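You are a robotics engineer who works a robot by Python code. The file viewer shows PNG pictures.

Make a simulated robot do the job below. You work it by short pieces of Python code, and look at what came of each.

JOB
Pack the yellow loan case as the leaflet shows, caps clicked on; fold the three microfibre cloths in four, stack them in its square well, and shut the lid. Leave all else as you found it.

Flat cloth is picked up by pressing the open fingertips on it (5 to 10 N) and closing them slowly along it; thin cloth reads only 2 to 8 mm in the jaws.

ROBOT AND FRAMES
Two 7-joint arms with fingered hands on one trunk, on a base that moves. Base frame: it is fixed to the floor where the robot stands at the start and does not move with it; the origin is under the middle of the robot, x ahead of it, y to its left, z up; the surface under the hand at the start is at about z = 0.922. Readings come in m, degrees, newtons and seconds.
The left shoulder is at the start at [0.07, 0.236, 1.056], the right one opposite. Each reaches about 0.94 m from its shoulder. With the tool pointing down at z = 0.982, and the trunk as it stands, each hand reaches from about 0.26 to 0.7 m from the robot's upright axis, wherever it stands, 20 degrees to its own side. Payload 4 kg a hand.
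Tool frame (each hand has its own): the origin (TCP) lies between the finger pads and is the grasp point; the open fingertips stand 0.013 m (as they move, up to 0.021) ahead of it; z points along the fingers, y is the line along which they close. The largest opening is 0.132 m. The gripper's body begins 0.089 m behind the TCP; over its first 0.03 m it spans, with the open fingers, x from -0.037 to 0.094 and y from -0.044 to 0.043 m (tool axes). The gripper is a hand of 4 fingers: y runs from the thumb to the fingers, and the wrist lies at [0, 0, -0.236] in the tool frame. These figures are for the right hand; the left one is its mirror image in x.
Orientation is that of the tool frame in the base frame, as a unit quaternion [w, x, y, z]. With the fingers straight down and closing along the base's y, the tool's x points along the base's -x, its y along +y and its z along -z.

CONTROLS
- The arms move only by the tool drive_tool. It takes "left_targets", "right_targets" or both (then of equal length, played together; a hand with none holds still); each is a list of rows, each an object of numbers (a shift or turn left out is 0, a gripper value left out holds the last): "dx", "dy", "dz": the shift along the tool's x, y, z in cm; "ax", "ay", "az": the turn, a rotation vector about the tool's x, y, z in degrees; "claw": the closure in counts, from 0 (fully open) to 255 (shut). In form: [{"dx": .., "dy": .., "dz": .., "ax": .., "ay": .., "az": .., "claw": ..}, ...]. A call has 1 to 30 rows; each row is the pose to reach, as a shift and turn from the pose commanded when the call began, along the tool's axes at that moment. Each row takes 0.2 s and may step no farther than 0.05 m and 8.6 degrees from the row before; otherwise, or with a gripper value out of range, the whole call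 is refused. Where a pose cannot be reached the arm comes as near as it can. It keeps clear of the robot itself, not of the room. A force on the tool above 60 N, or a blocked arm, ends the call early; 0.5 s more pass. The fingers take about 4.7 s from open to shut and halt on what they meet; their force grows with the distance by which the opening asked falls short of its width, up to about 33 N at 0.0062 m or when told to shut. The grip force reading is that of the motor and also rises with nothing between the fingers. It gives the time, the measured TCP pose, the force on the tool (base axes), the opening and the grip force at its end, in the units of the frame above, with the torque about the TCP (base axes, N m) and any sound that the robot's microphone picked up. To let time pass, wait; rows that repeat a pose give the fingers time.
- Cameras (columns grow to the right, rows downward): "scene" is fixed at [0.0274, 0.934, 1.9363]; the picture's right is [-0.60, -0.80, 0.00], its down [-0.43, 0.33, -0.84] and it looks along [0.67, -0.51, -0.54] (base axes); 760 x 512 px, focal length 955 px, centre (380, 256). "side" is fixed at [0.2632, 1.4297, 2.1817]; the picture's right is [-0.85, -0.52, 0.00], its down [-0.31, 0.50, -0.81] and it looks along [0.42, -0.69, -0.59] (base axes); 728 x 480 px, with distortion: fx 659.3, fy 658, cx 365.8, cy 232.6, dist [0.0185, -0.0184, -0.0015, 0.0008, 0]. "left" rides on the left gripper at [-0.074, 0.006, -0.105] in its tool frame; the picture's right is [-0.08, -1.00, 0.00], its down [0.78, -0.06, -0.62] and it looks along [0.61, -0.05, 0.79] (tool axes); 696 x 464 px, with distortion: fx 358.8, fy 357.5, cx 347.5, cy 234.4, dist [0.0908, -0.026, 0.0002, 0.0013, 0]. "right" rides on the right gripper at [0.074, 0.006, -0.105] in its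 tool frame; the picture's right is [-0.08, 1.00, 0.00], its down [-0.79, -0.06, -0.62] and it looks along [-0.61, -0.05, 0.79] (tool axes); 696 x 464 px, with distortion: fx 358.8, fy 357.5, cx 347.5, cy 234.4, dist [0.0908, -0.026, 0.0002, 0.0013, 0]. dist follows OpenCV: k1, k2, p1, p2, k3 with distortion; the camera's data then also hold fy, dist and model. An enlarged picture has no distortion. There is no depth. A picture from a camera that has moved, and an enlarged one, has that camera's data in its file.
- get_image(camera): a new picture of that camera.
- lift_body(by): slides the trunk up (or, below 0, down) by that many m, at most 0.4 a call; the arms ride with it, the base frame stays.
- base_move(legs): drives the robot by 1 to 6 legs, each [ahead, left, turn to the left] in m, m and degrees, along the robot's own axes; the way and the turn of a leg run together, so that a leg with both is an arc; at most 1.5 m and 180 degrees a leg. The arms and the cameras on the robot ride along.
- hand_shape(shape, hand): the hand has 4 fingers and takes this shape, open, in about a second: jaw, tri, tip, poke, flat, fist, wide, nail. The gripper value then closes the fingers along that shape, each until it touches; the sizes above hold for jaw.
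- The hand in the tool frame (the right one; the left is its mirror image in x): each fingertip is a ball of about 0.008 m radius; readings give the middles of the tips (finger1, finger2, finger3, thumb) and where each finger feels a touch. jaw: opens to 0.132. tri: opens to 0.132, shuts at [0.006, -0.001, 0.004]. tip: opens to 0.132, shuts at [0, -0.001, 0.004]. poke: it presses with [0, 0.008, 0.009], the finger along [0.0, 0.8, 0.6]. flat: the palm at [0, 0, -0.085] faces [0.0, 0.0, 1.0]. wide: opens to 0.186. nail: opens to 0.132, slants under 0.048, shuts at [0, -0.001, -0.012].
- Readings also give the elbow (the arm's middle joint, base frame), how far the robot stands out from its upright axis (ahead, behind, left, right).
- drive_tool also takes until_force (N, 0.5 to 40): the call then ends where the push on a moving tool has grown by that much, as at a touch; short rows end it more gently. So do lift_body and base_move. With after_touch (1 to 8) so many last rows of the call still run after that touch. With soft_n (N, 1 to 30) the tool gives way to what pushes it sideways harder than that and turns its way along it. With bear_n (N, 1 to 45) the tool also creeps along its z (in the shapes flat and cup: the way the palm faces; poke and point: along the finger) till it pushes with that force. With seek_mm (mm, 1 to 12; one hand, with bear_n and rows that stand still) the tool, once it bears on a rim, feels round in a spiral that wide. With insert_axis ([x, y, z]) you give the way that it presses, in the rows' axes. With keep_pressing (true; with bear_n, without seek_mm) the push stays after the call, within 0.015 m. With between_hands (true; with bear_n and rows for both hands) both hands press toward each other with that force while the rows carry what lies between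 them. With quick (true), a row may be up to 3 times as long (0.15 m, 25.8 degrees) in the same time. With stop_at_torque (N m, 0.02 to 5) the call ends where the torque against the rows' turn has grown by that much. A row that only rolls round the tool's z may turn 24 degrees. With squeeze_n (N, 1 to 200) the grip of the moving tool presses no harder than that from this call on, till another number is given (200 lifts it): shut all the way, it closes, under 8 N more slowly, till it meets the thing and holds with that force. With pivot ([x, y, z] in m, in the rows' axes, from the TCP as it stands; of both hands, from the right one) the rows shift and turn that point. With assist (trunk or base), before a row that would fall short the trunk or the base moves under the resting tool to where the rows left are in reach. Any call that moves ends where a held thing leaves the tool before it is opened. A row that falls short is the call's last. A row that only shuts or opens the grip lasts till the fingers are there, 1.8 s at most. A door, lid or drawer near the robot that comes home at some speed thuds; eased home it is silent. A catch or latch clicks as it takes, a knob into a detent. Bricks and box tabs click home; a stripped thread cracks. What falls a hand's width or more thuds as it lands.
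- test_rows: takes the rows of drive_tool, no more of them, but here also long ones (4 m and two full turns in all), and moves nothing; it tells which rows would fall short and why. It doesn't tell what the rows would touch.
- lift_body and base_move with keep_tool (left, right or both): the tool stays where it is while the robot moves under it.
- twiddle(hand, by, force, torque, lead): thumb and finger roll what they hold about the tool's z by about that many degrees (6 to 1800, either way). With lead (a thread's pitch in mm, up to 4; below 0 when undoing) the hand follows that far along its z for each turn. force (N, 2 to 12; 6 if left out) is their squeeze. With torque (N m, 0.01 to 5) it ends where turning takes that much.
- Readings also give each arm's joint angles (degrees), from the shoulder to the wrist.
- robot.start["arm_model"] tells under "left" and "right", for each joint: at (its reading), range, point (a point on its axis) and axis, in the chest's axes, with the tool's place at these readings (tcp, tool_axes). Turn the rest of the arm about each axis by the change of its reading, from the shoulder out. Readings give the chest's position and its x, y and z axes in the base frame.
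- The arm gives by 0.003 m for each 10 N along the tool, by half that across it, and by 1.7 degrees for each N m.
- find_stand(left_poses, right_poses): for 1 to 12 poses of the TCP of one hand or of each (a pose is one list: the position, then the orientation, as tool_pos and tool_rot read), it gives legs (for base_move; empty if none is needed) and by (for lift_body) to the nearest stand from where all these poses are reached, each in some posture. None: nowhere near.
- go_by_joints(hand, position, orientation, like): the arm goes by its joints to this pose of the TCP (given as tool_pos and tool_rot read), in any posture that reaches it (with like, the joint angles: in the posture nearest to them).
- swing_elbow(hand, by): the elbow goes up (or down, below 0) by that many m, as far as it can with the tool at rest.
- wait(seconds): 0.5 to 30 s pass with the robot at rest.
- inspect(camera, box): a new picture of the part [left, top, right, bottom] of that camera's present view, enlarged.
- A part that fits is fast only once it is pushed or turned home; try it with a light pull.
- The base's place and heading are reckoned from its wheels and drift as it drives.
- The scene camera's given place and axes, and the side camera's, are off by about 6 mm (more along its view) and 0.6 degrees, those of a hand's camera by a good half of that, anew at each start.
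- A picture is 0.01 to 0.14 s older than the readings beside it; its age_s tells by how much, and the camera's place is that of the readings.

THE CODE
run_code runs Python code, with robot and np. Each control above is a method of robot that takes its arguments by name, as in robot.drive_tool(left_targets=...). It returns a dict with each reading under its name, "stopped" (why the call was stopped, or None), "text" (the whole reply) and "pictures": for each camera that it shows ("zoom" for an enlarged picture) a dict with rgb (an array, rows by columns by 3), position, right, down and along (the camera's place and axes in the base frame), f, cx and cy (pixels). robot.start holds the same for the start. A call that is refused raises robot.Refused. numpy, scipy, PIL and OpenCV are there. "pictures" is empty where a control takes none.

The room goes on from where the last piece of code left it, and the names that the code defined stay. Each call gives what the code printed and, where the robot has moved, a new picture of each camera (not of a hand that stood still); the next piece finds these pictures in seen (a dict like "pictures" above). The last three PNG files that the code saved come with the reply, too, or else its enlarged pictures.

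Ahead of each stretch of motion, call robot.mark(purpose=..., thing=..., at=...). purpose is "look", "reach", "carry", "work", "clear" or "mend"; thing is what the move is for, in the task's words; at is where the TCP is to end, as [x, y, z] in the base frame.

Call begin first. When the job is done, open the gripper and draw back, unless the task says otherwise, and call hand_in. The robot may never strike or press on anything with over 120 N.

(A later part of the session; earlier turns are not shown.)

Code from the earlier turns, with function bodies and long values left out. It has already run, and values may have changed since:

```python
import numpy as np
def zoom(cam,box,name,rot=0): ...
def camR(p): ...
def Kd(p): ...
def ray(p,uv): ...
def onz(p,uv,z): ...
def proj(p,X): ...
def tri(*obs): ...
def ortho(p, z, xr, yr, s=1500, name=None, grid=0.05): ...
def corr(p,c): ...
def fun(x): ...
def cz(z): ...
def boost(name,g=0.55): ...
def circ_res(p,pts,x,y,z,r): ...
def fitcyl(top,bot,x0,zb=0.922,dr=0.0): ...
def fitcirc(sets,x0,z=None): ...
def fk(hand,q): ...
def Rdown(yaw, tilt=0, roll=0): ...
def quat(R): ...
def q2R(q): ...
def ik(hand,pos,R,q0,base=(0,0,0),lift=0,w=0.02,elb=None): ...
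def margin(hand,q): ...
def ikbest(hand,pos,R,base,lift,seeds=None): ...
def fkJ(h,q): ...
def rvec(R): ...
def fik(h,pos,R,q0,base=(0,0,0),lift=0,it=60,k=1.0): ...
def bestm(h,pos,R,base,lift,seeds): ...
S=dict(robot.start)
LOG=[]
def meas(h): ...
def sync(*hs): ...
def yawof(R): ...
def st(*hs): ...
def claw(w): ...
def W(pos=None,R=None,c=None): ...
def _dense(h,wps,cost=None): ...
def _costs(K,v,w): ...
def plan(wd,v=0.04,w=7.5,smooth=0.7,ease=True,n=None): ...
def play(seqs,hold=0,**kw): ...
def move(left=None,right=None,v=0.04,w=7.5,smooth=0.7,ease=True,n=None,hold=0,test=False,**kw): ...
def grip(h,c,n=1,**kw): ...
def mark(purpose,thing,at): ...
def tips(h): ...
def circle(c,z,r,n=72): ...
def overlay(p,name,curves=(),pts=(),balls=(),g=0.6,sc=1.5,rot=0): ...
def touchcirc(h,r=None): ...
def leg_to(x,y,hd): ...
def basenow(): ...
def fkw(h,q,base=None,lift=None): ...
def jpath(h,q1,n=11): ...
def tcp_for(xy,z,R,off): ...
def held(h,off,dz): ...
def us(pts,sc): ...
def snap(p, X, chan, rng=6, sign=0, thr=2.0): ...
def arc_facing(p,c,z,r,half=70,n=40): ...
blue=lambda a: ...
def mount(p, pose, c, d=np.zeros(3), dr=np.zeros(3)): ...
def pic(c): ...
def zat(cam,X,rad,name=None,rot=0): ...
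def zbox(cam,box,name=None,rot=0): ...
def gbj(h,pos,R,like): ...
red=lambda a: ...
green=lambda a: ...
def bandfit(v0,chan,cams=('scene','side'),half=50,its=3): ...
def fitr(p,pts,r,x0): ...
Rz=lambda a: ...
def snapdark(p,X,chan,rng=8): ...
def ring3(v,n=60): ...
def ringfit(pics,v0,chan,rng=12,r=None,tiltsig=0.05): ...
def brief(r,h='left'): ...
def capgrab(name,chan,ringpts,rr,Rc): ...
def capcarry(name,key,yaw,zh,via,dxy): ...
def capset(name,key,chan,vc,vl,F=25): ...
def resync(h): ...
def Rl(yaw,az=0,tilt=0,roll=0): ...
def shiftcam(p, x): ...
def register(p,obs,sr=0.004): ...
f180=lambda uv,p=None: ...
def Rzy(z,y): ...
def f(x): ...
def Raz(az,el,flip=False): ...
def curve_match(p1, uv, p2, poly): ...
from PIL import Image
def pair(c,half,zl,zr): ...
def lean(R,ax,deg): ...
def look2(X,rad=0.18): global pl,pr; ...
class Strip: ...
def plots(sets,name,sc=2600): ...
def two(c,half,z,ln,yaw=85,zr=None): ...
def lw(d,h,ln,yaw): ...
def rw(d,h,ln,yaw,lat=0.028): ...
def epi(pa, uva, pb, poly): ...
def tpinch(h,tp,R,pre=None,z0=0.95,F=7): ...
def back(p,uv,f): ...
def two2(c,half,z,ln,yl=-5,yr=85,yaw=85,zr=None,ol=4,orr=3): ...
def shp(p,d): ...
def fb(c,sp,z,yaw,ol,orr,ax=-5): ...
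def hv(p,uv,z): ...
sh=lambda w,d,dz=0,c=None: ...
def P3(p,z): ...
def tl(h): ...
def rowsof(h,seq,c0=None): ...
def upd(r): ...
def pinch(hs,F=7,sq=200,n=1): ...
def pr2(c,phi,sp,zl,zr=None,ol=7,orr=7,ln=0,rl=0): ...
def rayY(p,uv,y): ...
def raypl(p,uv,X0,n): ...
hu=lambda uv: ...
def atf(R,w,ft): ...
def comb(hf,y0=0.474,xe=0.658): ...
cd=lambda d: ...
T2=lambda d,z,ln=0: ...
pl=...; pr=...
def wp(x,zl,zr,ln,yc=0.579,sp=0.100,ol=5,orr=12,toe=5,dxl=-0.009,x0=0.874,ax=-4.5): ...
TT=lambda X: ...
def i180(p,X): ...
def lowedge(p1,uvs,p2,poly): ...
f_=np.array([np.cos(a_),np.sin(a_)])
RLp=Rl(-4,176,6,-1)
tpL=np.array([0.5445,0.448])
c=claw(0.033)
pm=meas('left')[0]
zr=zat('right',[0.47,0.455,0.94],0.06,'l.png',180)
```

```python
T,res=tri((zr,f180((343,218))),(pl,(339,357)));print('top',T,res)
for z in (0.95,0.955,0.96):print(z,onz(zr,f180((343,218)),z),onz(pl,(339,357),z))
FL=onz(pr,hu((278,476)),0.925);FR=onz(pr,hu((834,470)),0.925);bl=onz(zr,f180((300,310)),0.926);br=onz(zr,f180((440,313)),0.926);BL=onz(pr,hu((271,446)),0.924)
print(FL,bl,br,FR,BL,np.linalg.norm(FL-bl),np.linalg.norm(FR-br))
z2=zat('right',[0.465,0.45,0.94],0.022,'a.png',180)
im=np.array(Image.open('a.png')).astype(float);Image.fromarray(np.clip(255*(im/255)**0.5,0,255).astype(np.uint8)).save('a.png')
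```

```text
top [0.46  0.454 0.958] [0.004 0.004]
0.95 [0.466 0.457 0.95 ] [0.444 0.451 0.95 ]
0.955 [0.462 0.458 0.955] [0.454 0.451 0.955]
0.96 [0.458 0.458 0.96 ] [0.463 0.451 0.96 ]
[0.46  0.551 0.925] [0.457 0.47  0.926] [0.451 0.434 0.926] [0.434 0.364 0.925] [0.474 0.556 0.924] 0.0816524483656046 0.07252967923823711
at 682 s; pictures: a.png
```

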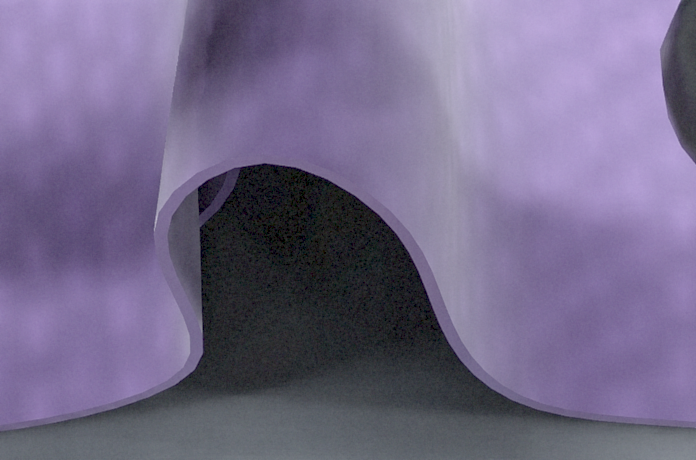

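```python
tpR=np.array([0.4845,0.4535])
RR2=Rl(-6,-6,10,-1)
mark('reach','open edge of the purple cloth',P3(tpR,0.946))
Rr=[W([0.470,0.456,0.985],RR2,claw(0.044)),W(P3(tpR,0.965),RR2),W(P3(tpR,0.9455),RR2)]
t=move(right=Rr,v=0.012,test=True)
if 'every row' in t['text']:
    r=move(right=Rr,v=0.012)
    tl('right')
    z2=zat('right',[0.475,0.455,0.945],0.035,'a.png',180)
    im=np.array(Image.open('a.png')).astype(float);Image.fromarray(np.clip(255*(im/255)**0.6,0,255).astype(np.uint8)).save('a.png')
    zl=zat('left',[0.485,0.45,0.945],0.04,'b.png',180)
    print(i180(z2,tips('right')[[1,3]]))
```

```text
9 rows: every row is in reach
right fingertips at the last pose, as now bent (base frame): [[0.471, 0.559, 0.961], [0.49, 0.487, 0.946], [0.516, 0.555, 0.969], [0.483, 0.421, 0.945]]
right [0.4856, 0.4541, 0.9492] F [0.0, 0.4, 0.0] T [-0.06, 0.0, -0.01] w 0.0448 touch None [-0.0003, 0.0293, 0.0051] [-0.0003, -0.0311, 0.003]
[[157. 190.]
 [531. 160.]]
at 684 s; pictures: scene, right, side, a.png, b.png
```

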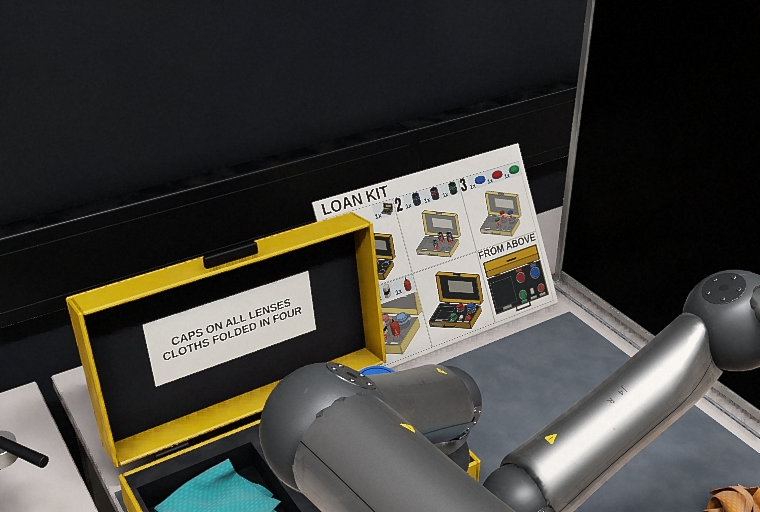

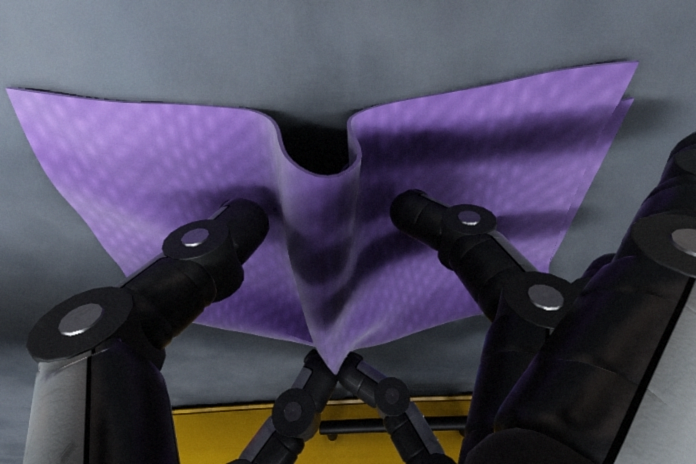

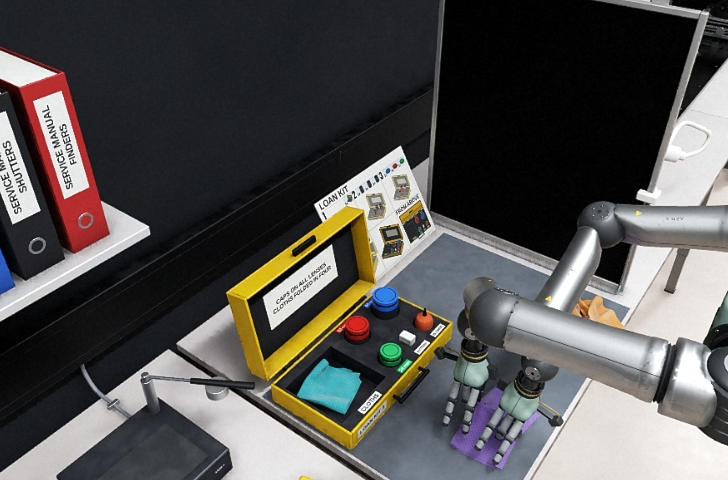

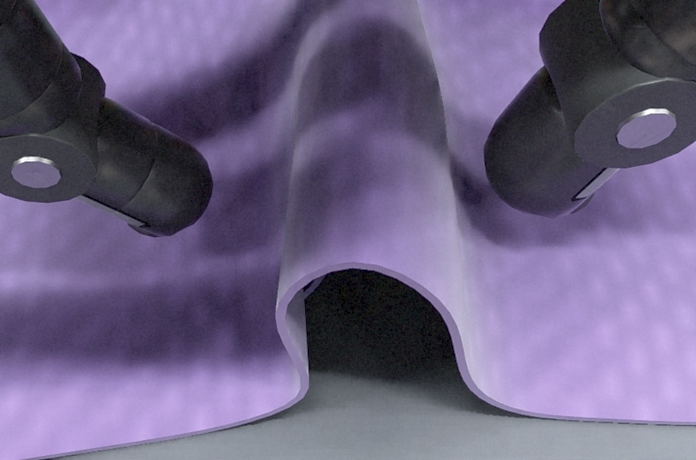

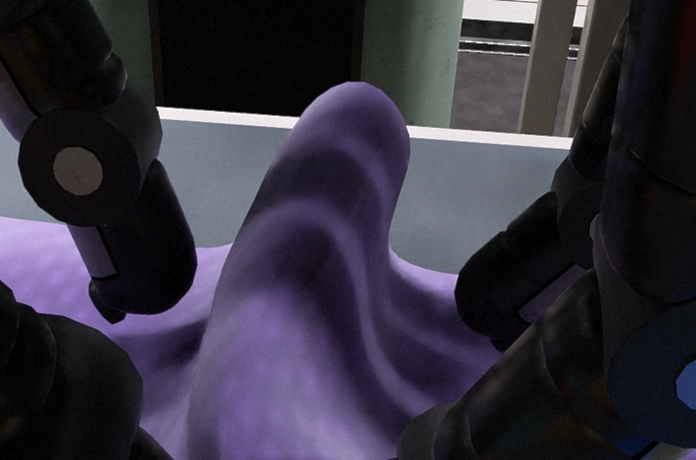

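```python
print(tri((z2,f180((350,266))),(zr,f180((343,218)))))
for q in [(308,293),(316,287),(323,278)]:
    print(epi(z2,q,zr,[(316,241),(324,234),(331,224)]))
upd(robot.get_image(camera='right')) if False else None
print(tips('right'))
```

```text
(array([0.45 , 0.46 , 0.968]), array([0., 0.]))
(array([0.463, 0.463, 0.947]), np.float64(2.1149251052756167e-05))
(array([0.461, 0.462, 0.951]), np.float64(3.0746281754406014e-05))
(array([0.46 , 0.462, 0.954]), np.float64(5.657267411919612e-05))
[[0.471 0.558 0.959]
 [0.49  0.483 0.945]
 [0.516 0.55  0.962]
 [0.483 0.423 0.946]]
at 684 s; pictures: none, as the robot has not moved
```

```python
r=move(right=[W([0.484,0.4515,0.9425],RR2,claw(0.032))],v=0.006,n=2)
r=grip('right',255,n=2)
tl('right');tl('left')
z2=zat('right',[0.475,0.455,0.945],0.04,'a.png',180)
im=np.array(Image.open('a.png')).astype(float);Image.fromarray(np.clip(255*(im/255)**0.6,0,255).astype(np.uint8)).save('a.png')
zl=zat('left',[0.485,0.45,0.945],0.05,'b.png',180)
```

```text
!! right off its aim by 0.0040
right [0.4851, 0.4523, 0.9463] F [0.0, 0.5, -0.4] T [-0.09, -0.02, -0.01] w 0.0 touch None [-0.0008, 0.0065, 0.0055] [-0.0005, -0.0111, 0.0039]
left [0.5771, 0.4463, 0.9673] F [0.2, -0.1, 1.1] T [0.01, 0.0, 0.0] w 0.0057 touch None [0.0008, -0.0022, 0.0042] [-0.0003, -0.0186, 0.0014]
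at 687 s; pictures: scene, right, side, a.png, b.png
```

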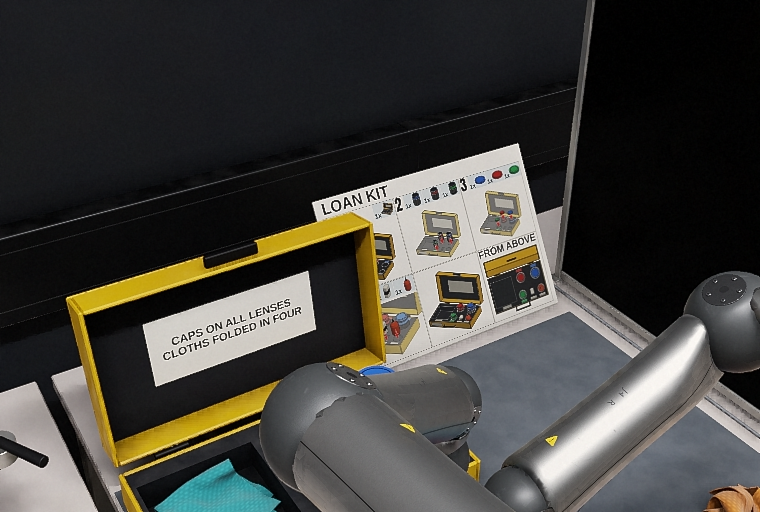

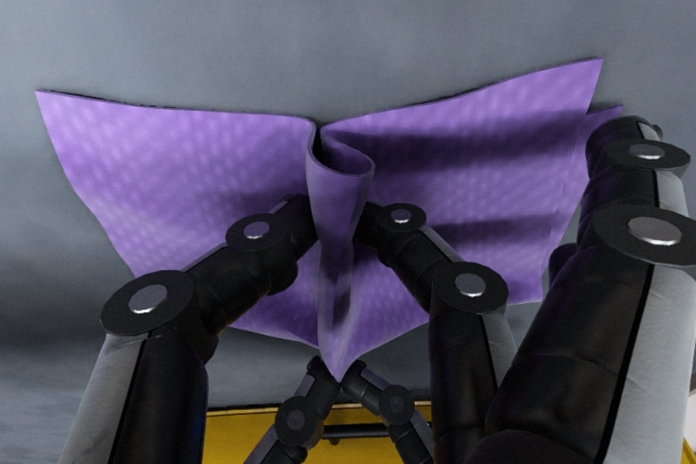

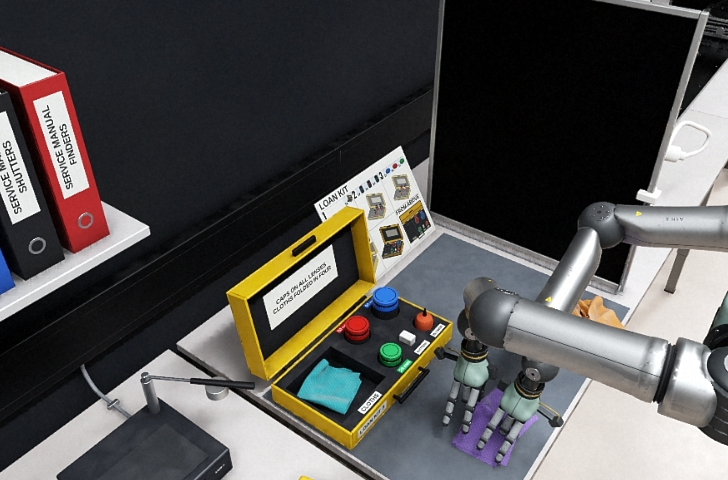

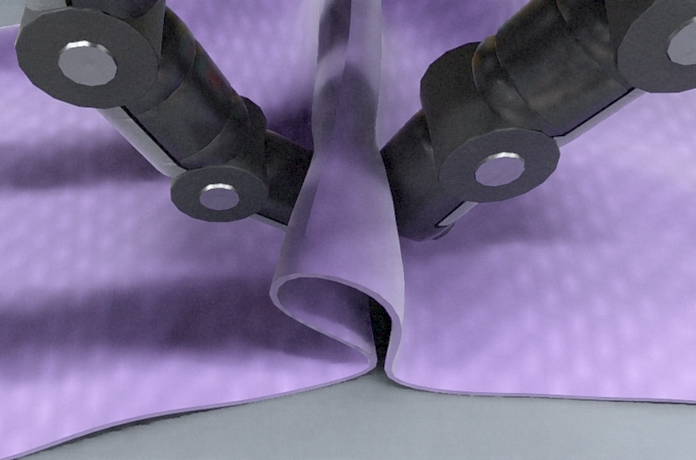

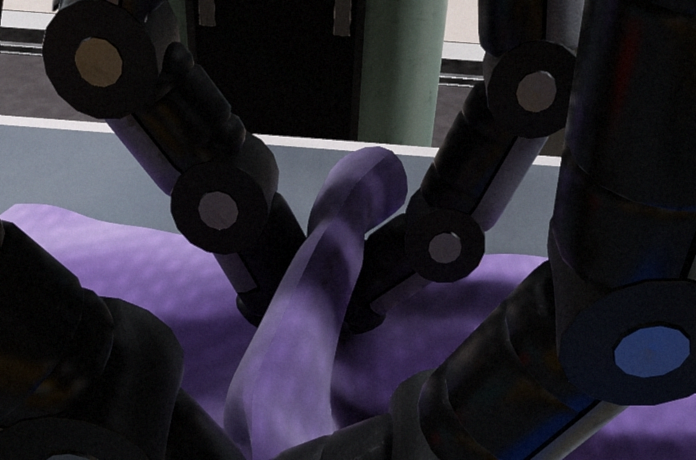

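```python
sp=0.092
path=[pr2((0.531,0.450),-2,sp,1.01,0.994,ol=8,orr=11),pr2((0.530,0.448),6,sp,1.06,1.044,ol=10,orr=11),pr2((0.532,0.435),40,sp,1.115,1.098,ol=11,orr=11),pr2((0.537,0.42),76,sp,1.135,1.118,ol=11,orr=11)]
mark('carry','purple microfibre cloth',[0.89,0.585,1.0])
L=[p[0] for p in path];Rr=[p[1] for p in path]
t=move(left=L,right=Rr,v=0.014,w=6,test=True)
if 'every row' in t['text']:
    r=move(left=L,right=Rr,v=0.014,w=6)
    look2([0.537,0.42,1.06],0.10)
    tl('left');tl('right')
```

```text
21 rows: every row is in reach
left fingertips at the last pose, as now bent (base frame): [[0.469, 0.508, 1.131], [0.549, 0.465, 1.133], [0.466, 0.462, 1.136], [0.564, 0.461, 1.134]]
right fingertips at the last pose, as now bent (base frame): [[0.44, 0.374, 1.118], [0.521, 0.379, 1.116], [0.449, 0.418, 1.128], [0.538, 0.374, 1.118]]
!! right off its aim by 0.0041
left [0.5471, 0.4651, 1.1359] F [-0.4, -1.6, 0.6] T [0.06, -0.02, -0.02] w 0.0058 touch None [0.0008, -0.0022, 0.0042] [-0.0003, -0.0186, 0.0014]
right [0.5269, 0.376, 1.1219] F [0.3, 1.8, -0.1] T [-0.06, 0.01, 0.0] w 0.0 touch None [-0.0008, 0.0065, 0.0055] [-0.0005, -0.0111, 0.0039]
at 692 s; pictures: scene, right, left, side, s2.png, l.png, r.png
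```

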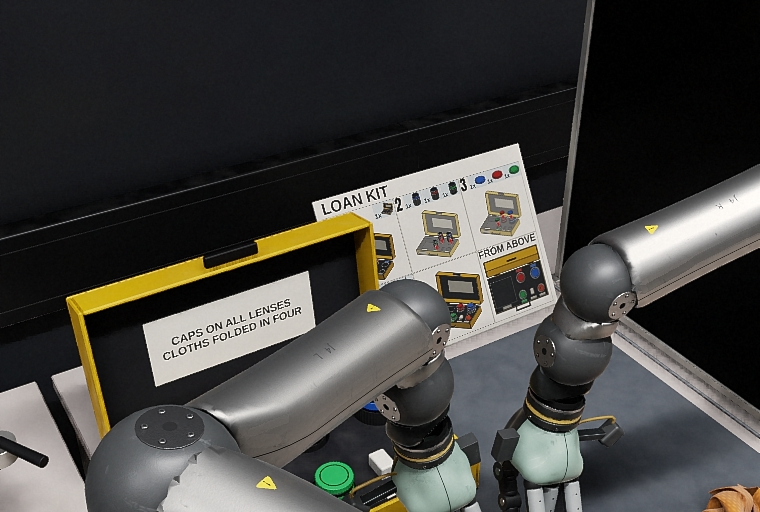

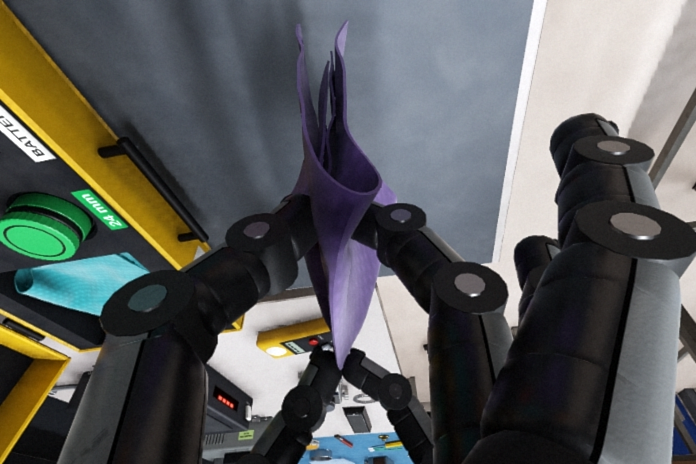

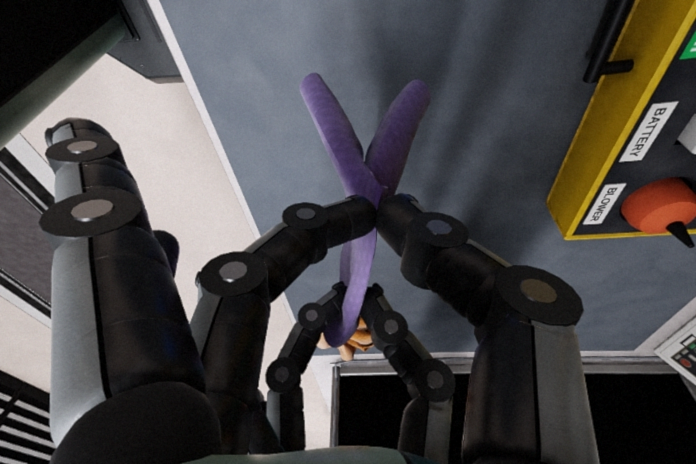

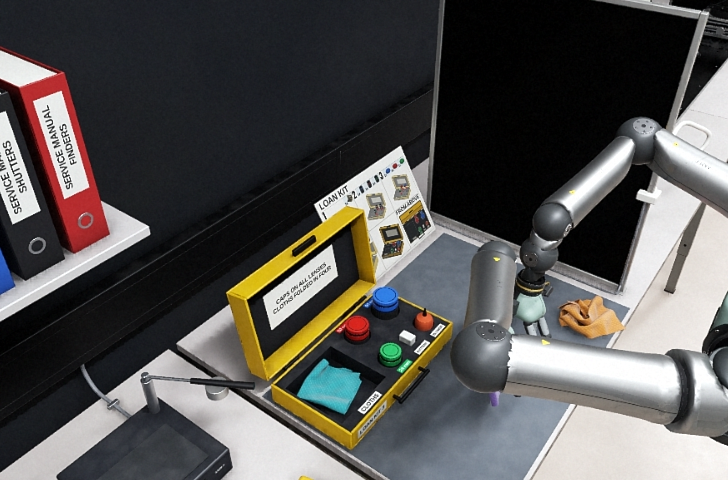

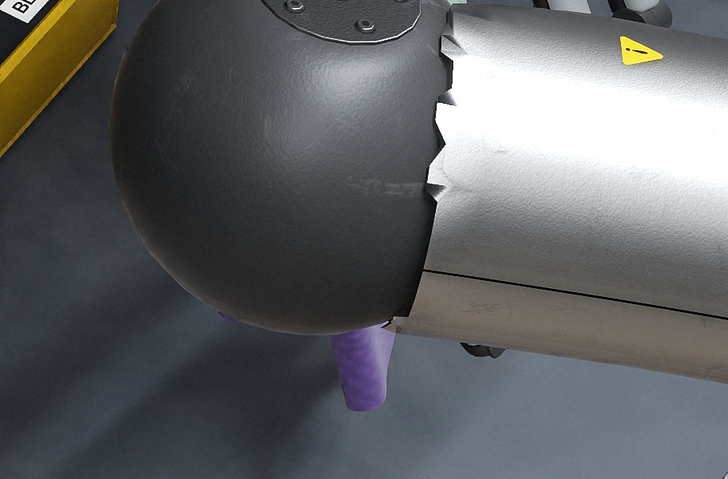

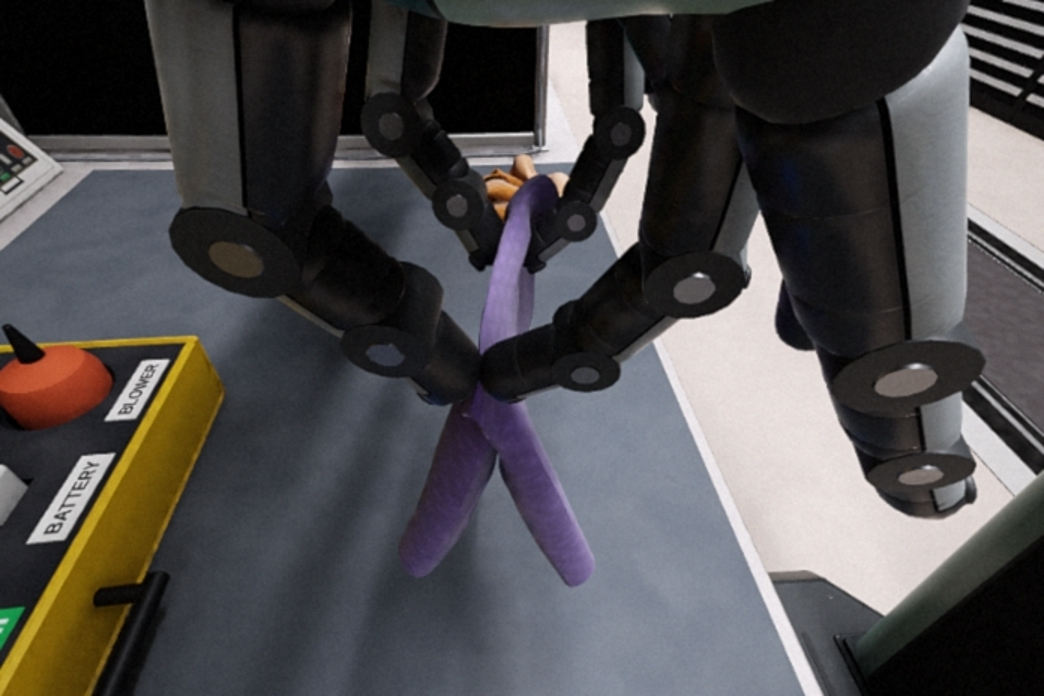

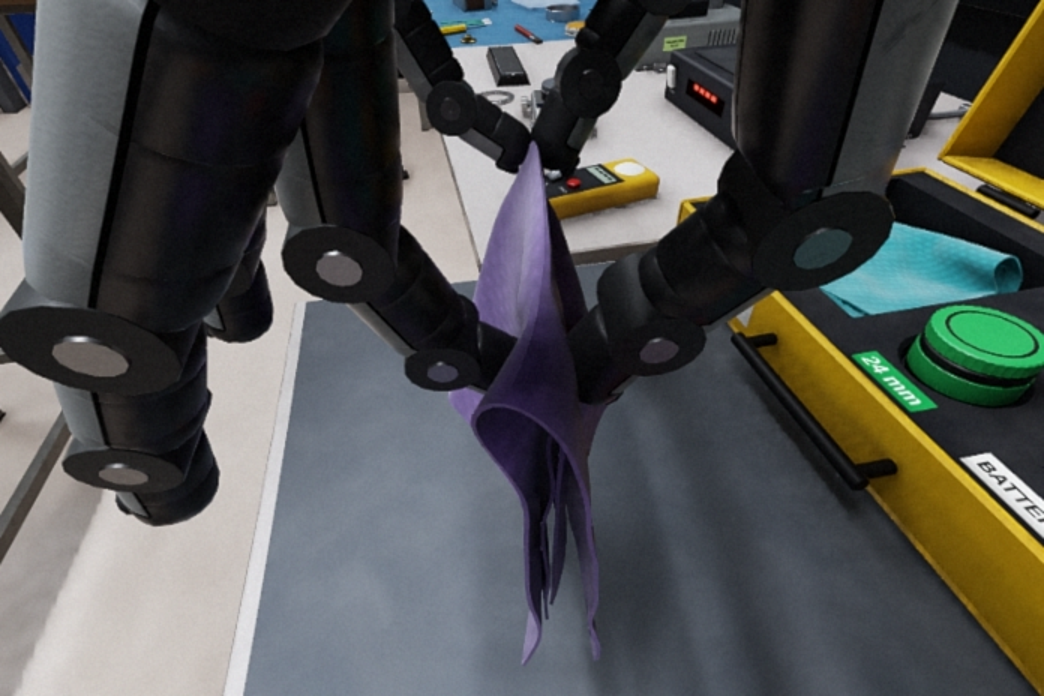

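```python
def wp2(x,z,ang,ln,yc=0.584,sp=0.089,dl=0.017,ol=6,orr=13,toe=2,offl=0.010,offr=0.002,x0=0.874,ax=-4.5):
    # x,z: left pinch along the well axis, left TCP height
    f=np.array([np.cos(np.radians(ax)),np.sin(np.radians(ax)),0]); g=np.array([-f[1],f[0],0]); c=np.array([x0,yc,0])+f*(x-x0)
    a=np.radians(ang)
    return (W(c+g*sp/2-f*offl+[0,0,z],lean(Rl(90+ax+toe,ax-90,ol),g,ln)),
            W(c-g*sp/2-f*(offr+dl*np.sin(a))+[0,0,z-dl*np.cos(a)-0.002],lean(Rl(90+ax-toe,ax+90,orr),g,ln)))
r=upd(robot.base_move(legs=[leg_to(0.21,0.50,3)]));print(r['stopped'],S['robot x, y, heading'],S['chest position'])
sync()
tl('left');tl('right')
path=[wp2(0.715,1.094,10,2),wp2(0.768,1.078,25,2),wp2(0.83,1.046,35,1),wp2(0.875,1.026,45,-3),wp2(0.912,1.003,55,-7)]
for p in path:print(p[0][0],p[1][0])
t=move(left=[p[0] for p in path],right=[p[1] for p in path],v=0.014,test=True)
look2([0.86,0.56,0.96],0.14)
```

```text
stopped in leg 1: the robot was blocked (the scanner: something stands in the base's way); the commanded pose is now the measured one [0.2017, 0.4992, 3.0] [0.2083, 0.5012, 1.4628]
left [0.6952, 0.6266, 1.1361] F [0.1, -0.8, 0.8] T [-0.03, 0.01, -0.03] w 0.0058 touch None [0.0008, -0.0022, 0.0042] [-0.0003, -0.0186, 0.0014]
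right [0.6902, 0.5359, 1.1218] F [-0.1, 1.6, -0.1] T [-0.06, -0.01, 0.0] w 0.0 touch None [-0.0008, 0.0065, 0.0055] [-0.0005, -0.0111, 0.0039]
[0.709 0.642 1.094] [0.707 0.553 1.075]
[0.762 0.637 1.078] [0.756 0.549 1.061]
[0.824 0.633 1.046] [0.815 0.544 1.03 ]
[0.869 0.629 1.026] [0.858 0.541 1.012]
[0.905 0.626 1.003] [0.893 0.538 0.991]
21 rows: every row is in reach
left fingertips at the last pose, as now bent (base frame): [[0.82, 0.654, 0.993], [0.907, 0.626, 1.003], [0.827, 0.607, 0.995], [0.923, 0.626, 1.006]]
right fingertips at the last pose, as now bent (base frame): [[0.814, 0.526, 0.976], [0.887, 0.541, 0.988], [0.819, 0.57, 0.987], [0.904, 0.538, 0.992]]
at 699 s; pictures: scene, right, left, side, s2.png, l.png, r.png
```

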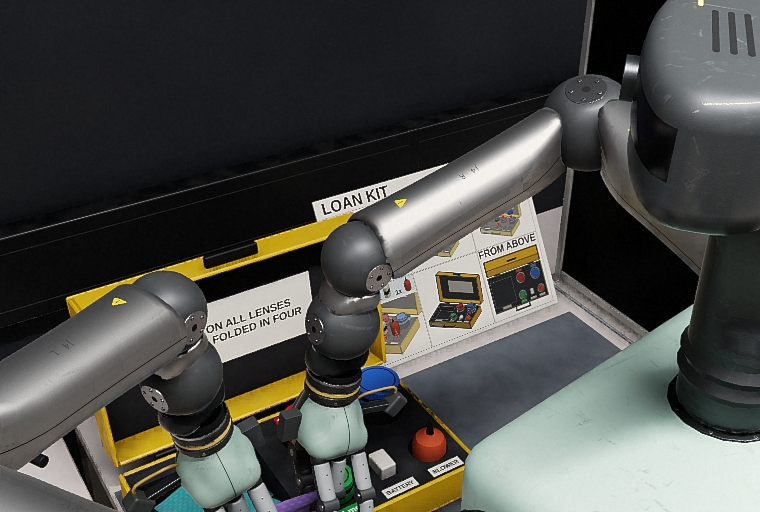

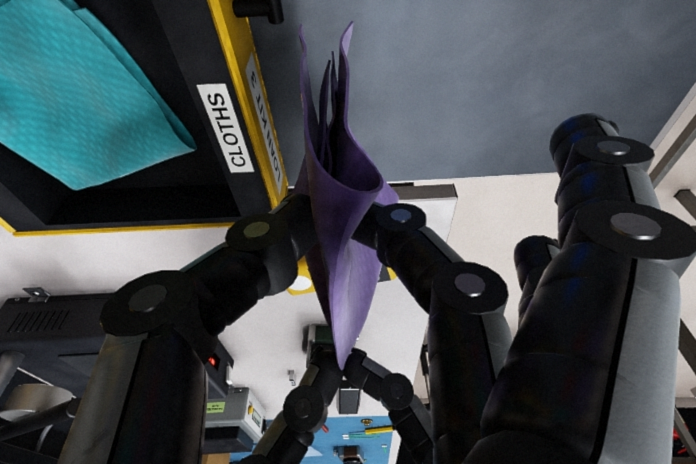

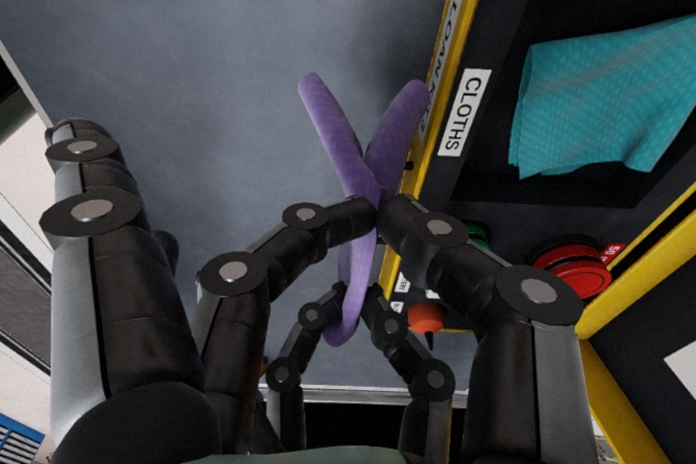

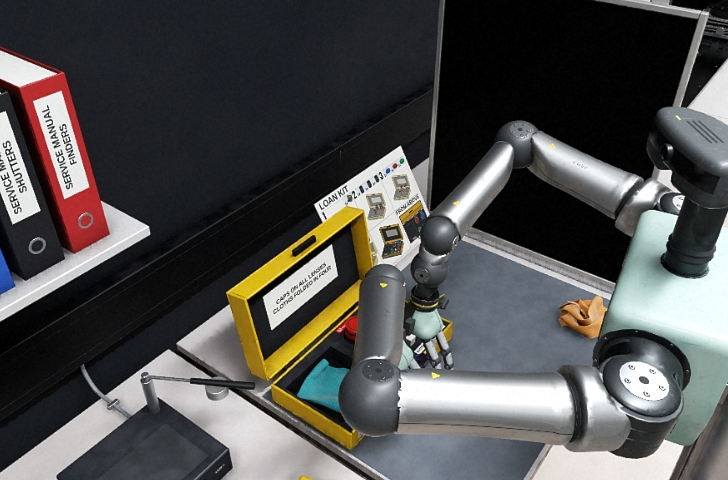

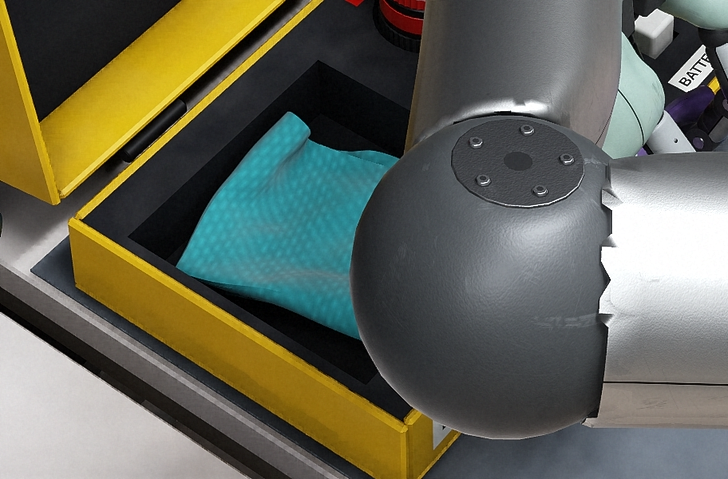

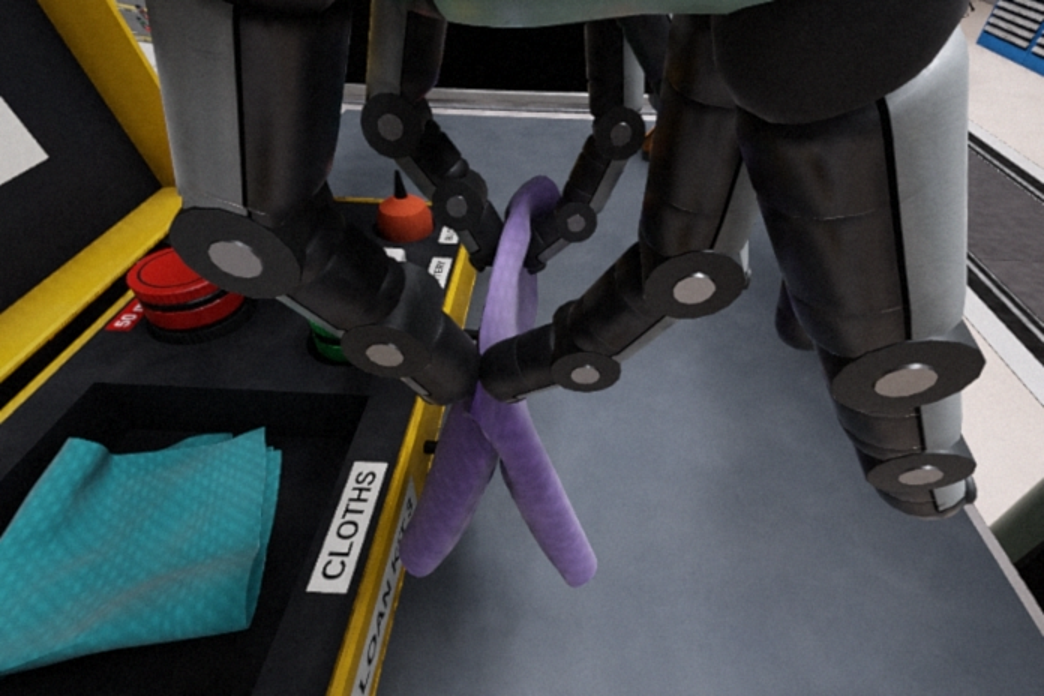

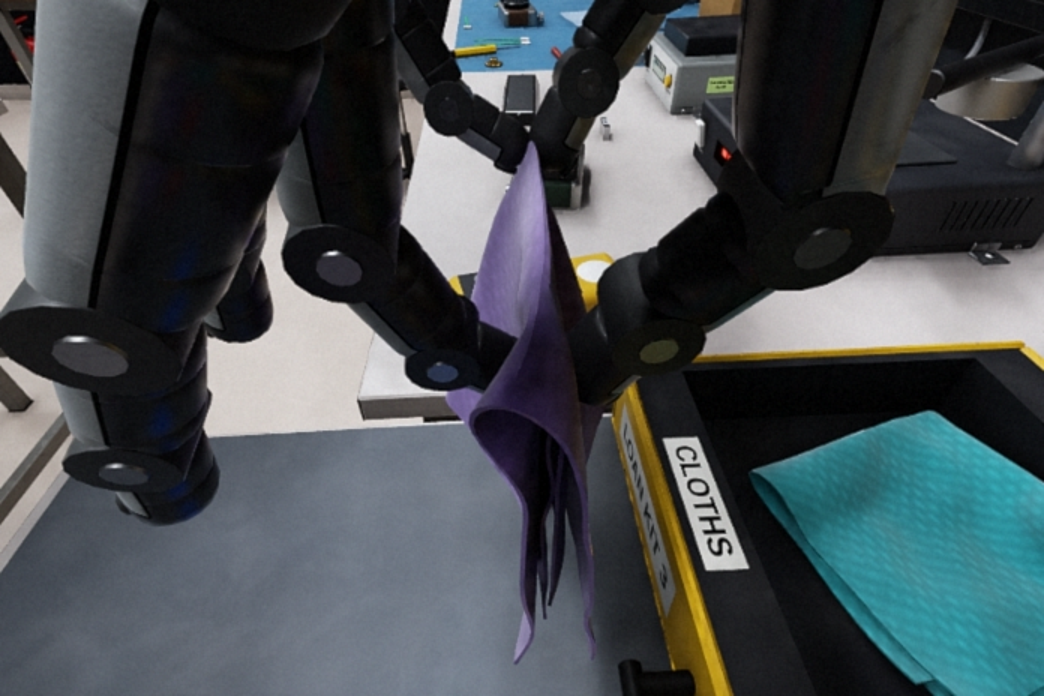

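```python
FRw=onz(pl,hu((368,396)),0.9805);BRw=onz(pl,hu((92,384)),0.9805);FLw=onz(pr,hu((684,372)),0.9805);BLw=onz(pr,hu((977,358)),0.9805)
print(FRw,BRw,FLw,BLw,(FRw+BRw+FLw+BLw)/4)
print('teal by left',[onz(pl,hu(q),0.945).round(3).tolist() for q in [(264,428),(250,628),(0,672)]],'by right',[onz(pr,hu(q),0.945).round(3).tolist() for q in [(752,470),(930,410)]])
```

```text
[0.785 0.494 0.981] [0.948 0.484 0.981] [0.801 0.662 0.981] [0.971 0.647 0.981] [0.876 0.572 0.981]
teal by left [[0.858, 0.49, 0.945], [0.82, 0.612, 0.945], [0.921, 0.627, 0.945]] by right [[0.828, 0.613, 0.945], [0.956, 0.64, 0.945]]
at 699 s; pictures: none, as the robot has not moved
```

```python
path=[wp2(0.717,1.094,10,2),wp2(0.770,1.078,25,2),wp2(0.832,1.046,35,1),wp2(0.877,1.026,45,-3),wp2(0.914,1.003,55,-7)]
mark('carry','purple microfibre cloth',path[-1][1][0])
r=move(left=[p[0] for p in path],right=[p[1] for p in path],v=0.014)
tl('left');tl('right')
look2([0.87,0.57,0.96],0.13)
```

```text
left [0.9087, 0.6258, 1.0059] F [0.2, -0.3, 0.7] T [0.05, 0.06, -0.01] w 0.0058 touch None [0.0002, -0.0021, 0.0019] [-0.0003, -0.0186, 0.0014]
right [0.8954, 0.539, 0.9938] F [-0.3, 0.3, 0.0] T [-0.07, -0.01, -0.01] w 0.0 touch None [-0.0008, 0.0065, 0.0055] [-0.0005, -0.0111, 0.0039]
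at 704 s; pictures: scene, right, left, side, s2.png, l.png, r.png
```

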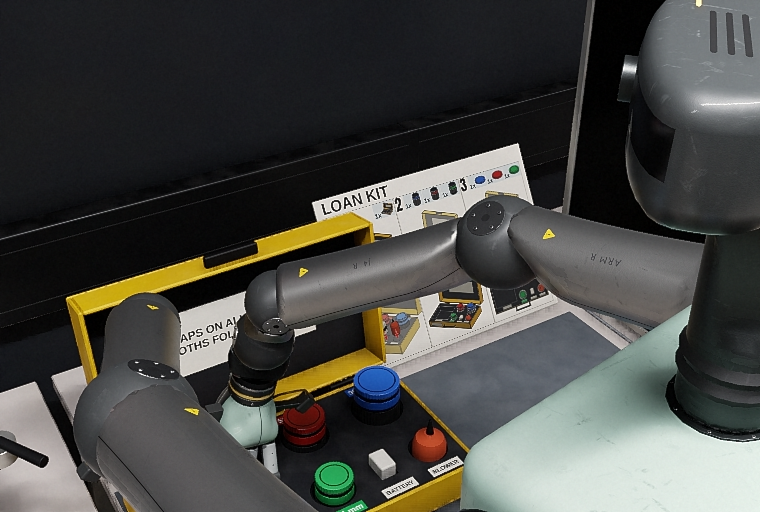

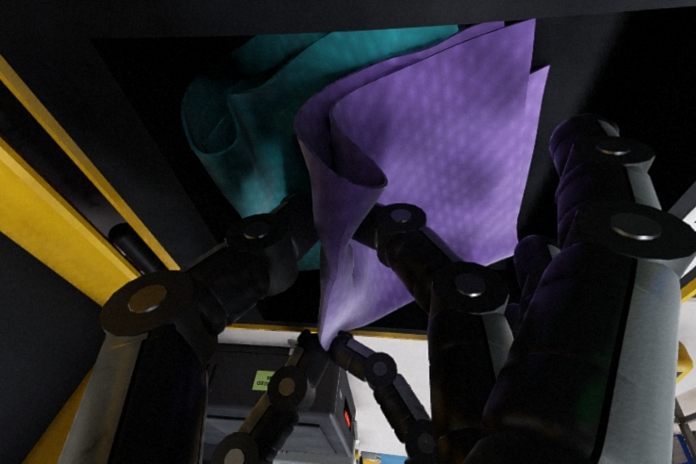

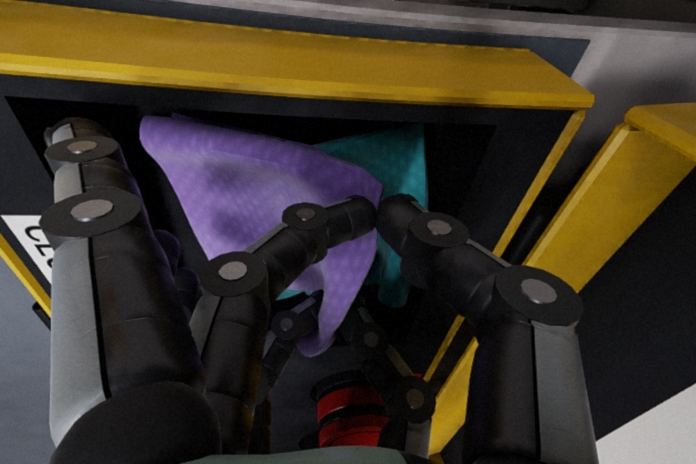

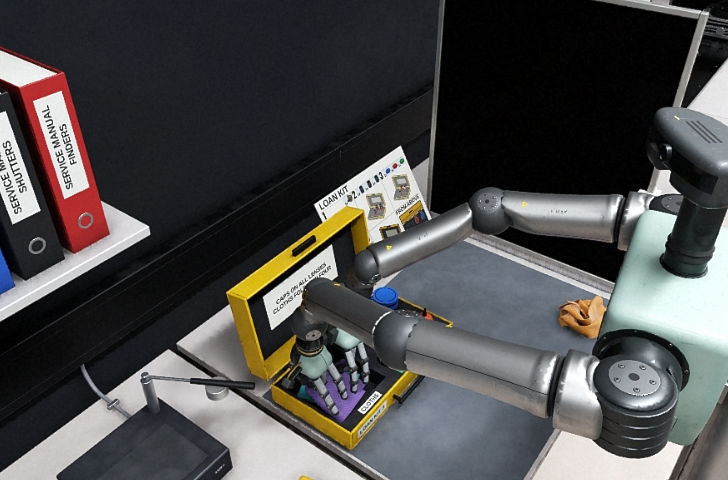

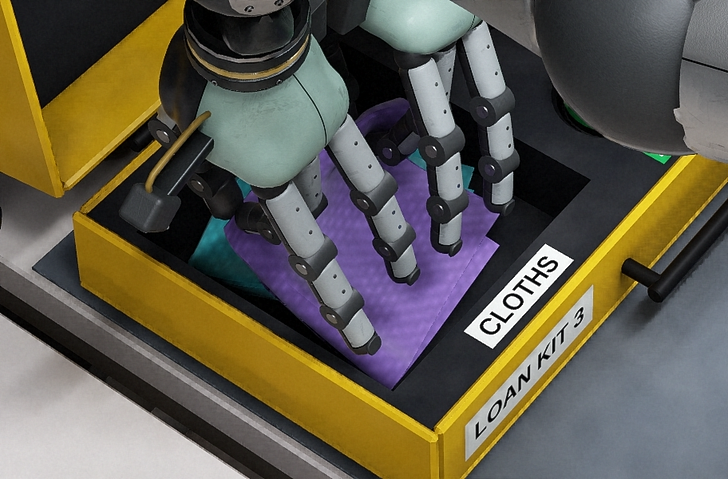

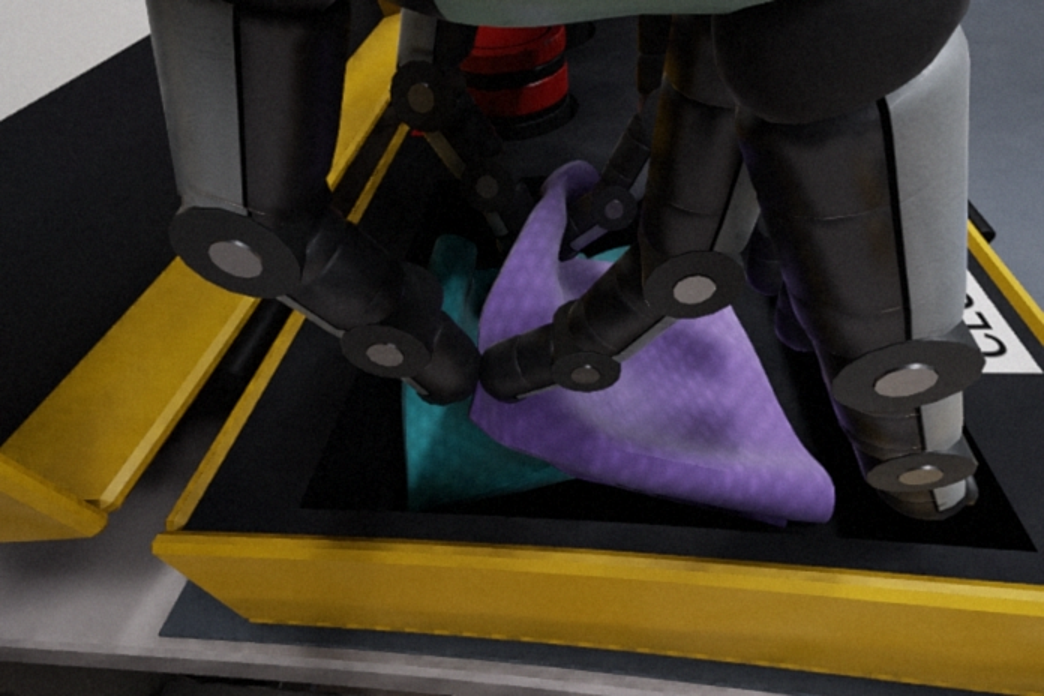

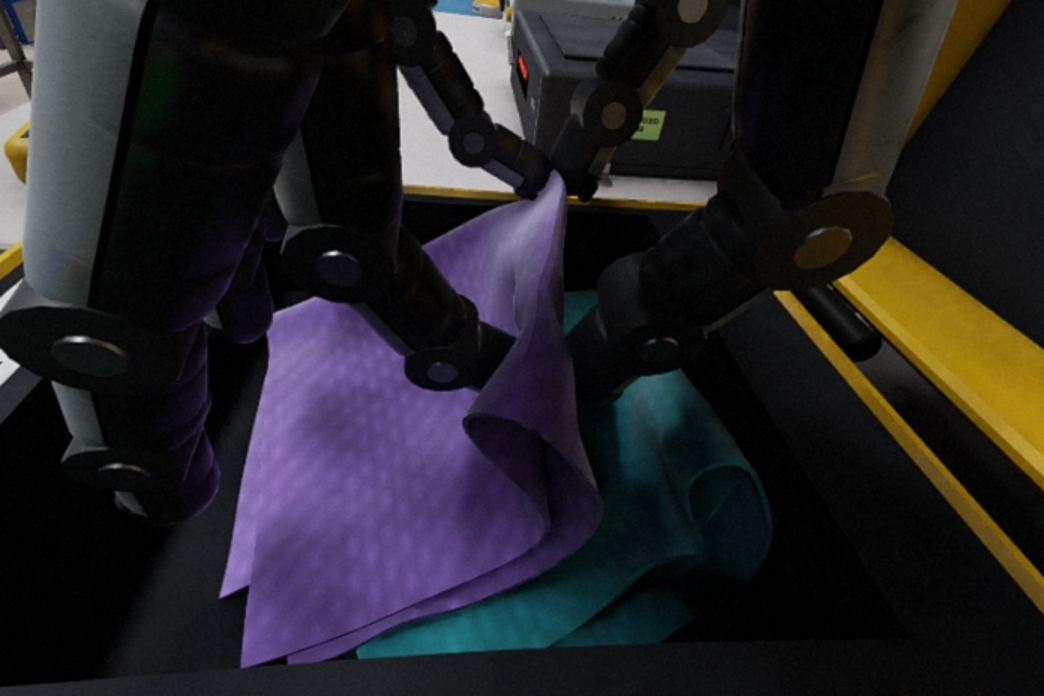

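```python
for nm,q,z in [('top FR',(243,667),0.947),('low FR',(288,662),0.944),('inner FR',(221,597),0.944),('touchdown low',(597,520),0.957),('bend top',(548,530),0.96),('teal loop top',(725,462),0.968),('teal loop back',(772,520),0.955),('FL',(270,315),0.955)]:
    print(nm,onz(pr,hu(q),z))
for nm,q,z in [('FL top',(832,500),0.955),('FL low',(785,524),0.945),('teal BL',(410,508),0.945)]:
    print(nm,onz(pl,hu(q),z))
print(tips('right'),tips('left'))
print(S['right_joint angles'],S['left_joint angles'])
```

```text
top FR [0.831 0.501 0.947]
low FR [0.839 0.502 0.944]
inner FR [0.822 0.518 0.944]
touchdown low [0.91  0.518 0.957]
bend top [0.896 0.515 0.96 ]
teal loop top [0.945 0.524 0.968]
teal loop back [0.958 0.515 0.955]
FL [0.818 0.614 0.955]
FL top [0.827 0.638 0.955]
FL low [0.838 0.64  0.945]
teal BL [0.95  0.632 0.945]
[[0.816 0.526 0.975]
 [0.89  0.542 0.988]
 [0.822 0.571 0.986]
 [0.907 0.539 0.991]] [[0.824 0.652 0.993]
 [0.911 0.625 1.004]
 [0.83  0.606 0.994]
 [0.927 0.625 1.007]]
[84.9, -1.0, -123.5, 45.4, -45.6, 18.3, -23.5] [84.1, 2.3, -119.1, 37.5, -56.4, 19.4, -52.1]
at 704 s; pictures: none, as the robot has not moved
```

```python
p1=wp2(0.929,0.987,55,-5,orr=11)
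c=claw(0.024)
up=[wp2(0.937,1.004,40,-6,orr=11),wp2(0.935,1.03,30,-6,orr=11),wp2(0.895,1.085,20,-4,orr=11)]
t=move(left=[p1[0]]+[p[0] for p in up],right=[p1[1]]+[p[1] for p in up],v=0.01,test=True)
print(p1[0][0],p1[1][0],up[0][0][0],up[0][1][0])
if 'every row' in t['text']:
    r=move(left=[p1[0]],right=[p1[1]],v=0.008)
    tl('left');tl('right');print(tips('right'))
    look2([0.87,0.57,0.96],0.13)
```

```text
15 rows: every row is in reach
left fingertips at the last pose, as now bent (base frame): [[0.802, 0.655, 1.079], [0.89, 0.628, 1.086], [0.809, 0.608, 1.081], [0.906, 0.627, 1.087]]
right fingertips at the last pose, as now bent (base frame): [[0.805, 0.526, 1.057], [0.877, 0.541, 1.064], [0.81, 0.571, 1.066], [0.895, 0.539, 1.067]]
[0.922 0.625 0.987] [0.909 0.537 0.975] [0.93  0.624 1.004] [0.92  0.536 0.989]
left [0.9233, 0.6249, 0.989] F [0.5, -2.3, 0.9] T [-0.04, 0.01, 0.18] w 0.005 touch [[-0.0294, 0.0859, 0.0005], None, None, None] [0.0002, -0.0027, 0.0027] [-0.0005, -0.018, 0.0028]
right [0.9126, 0.5372, 0.977] F [-0.2, 0.2, 0.1] T [-0.03, 0.01, -0.01] w 0.0 touch None [-0.0008, 0.0065, 0.0055] [-0.0005, -0.0111, 0.0039]
[[0.833 0.524 0.962]
 [0.907 0.54  0.971]
 [0.839 0.569 0.971]
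 [0.924 0.537 0.974]]
at 707 s; pictures: scene, right, left, side, s2.png, l.png, r.png
```

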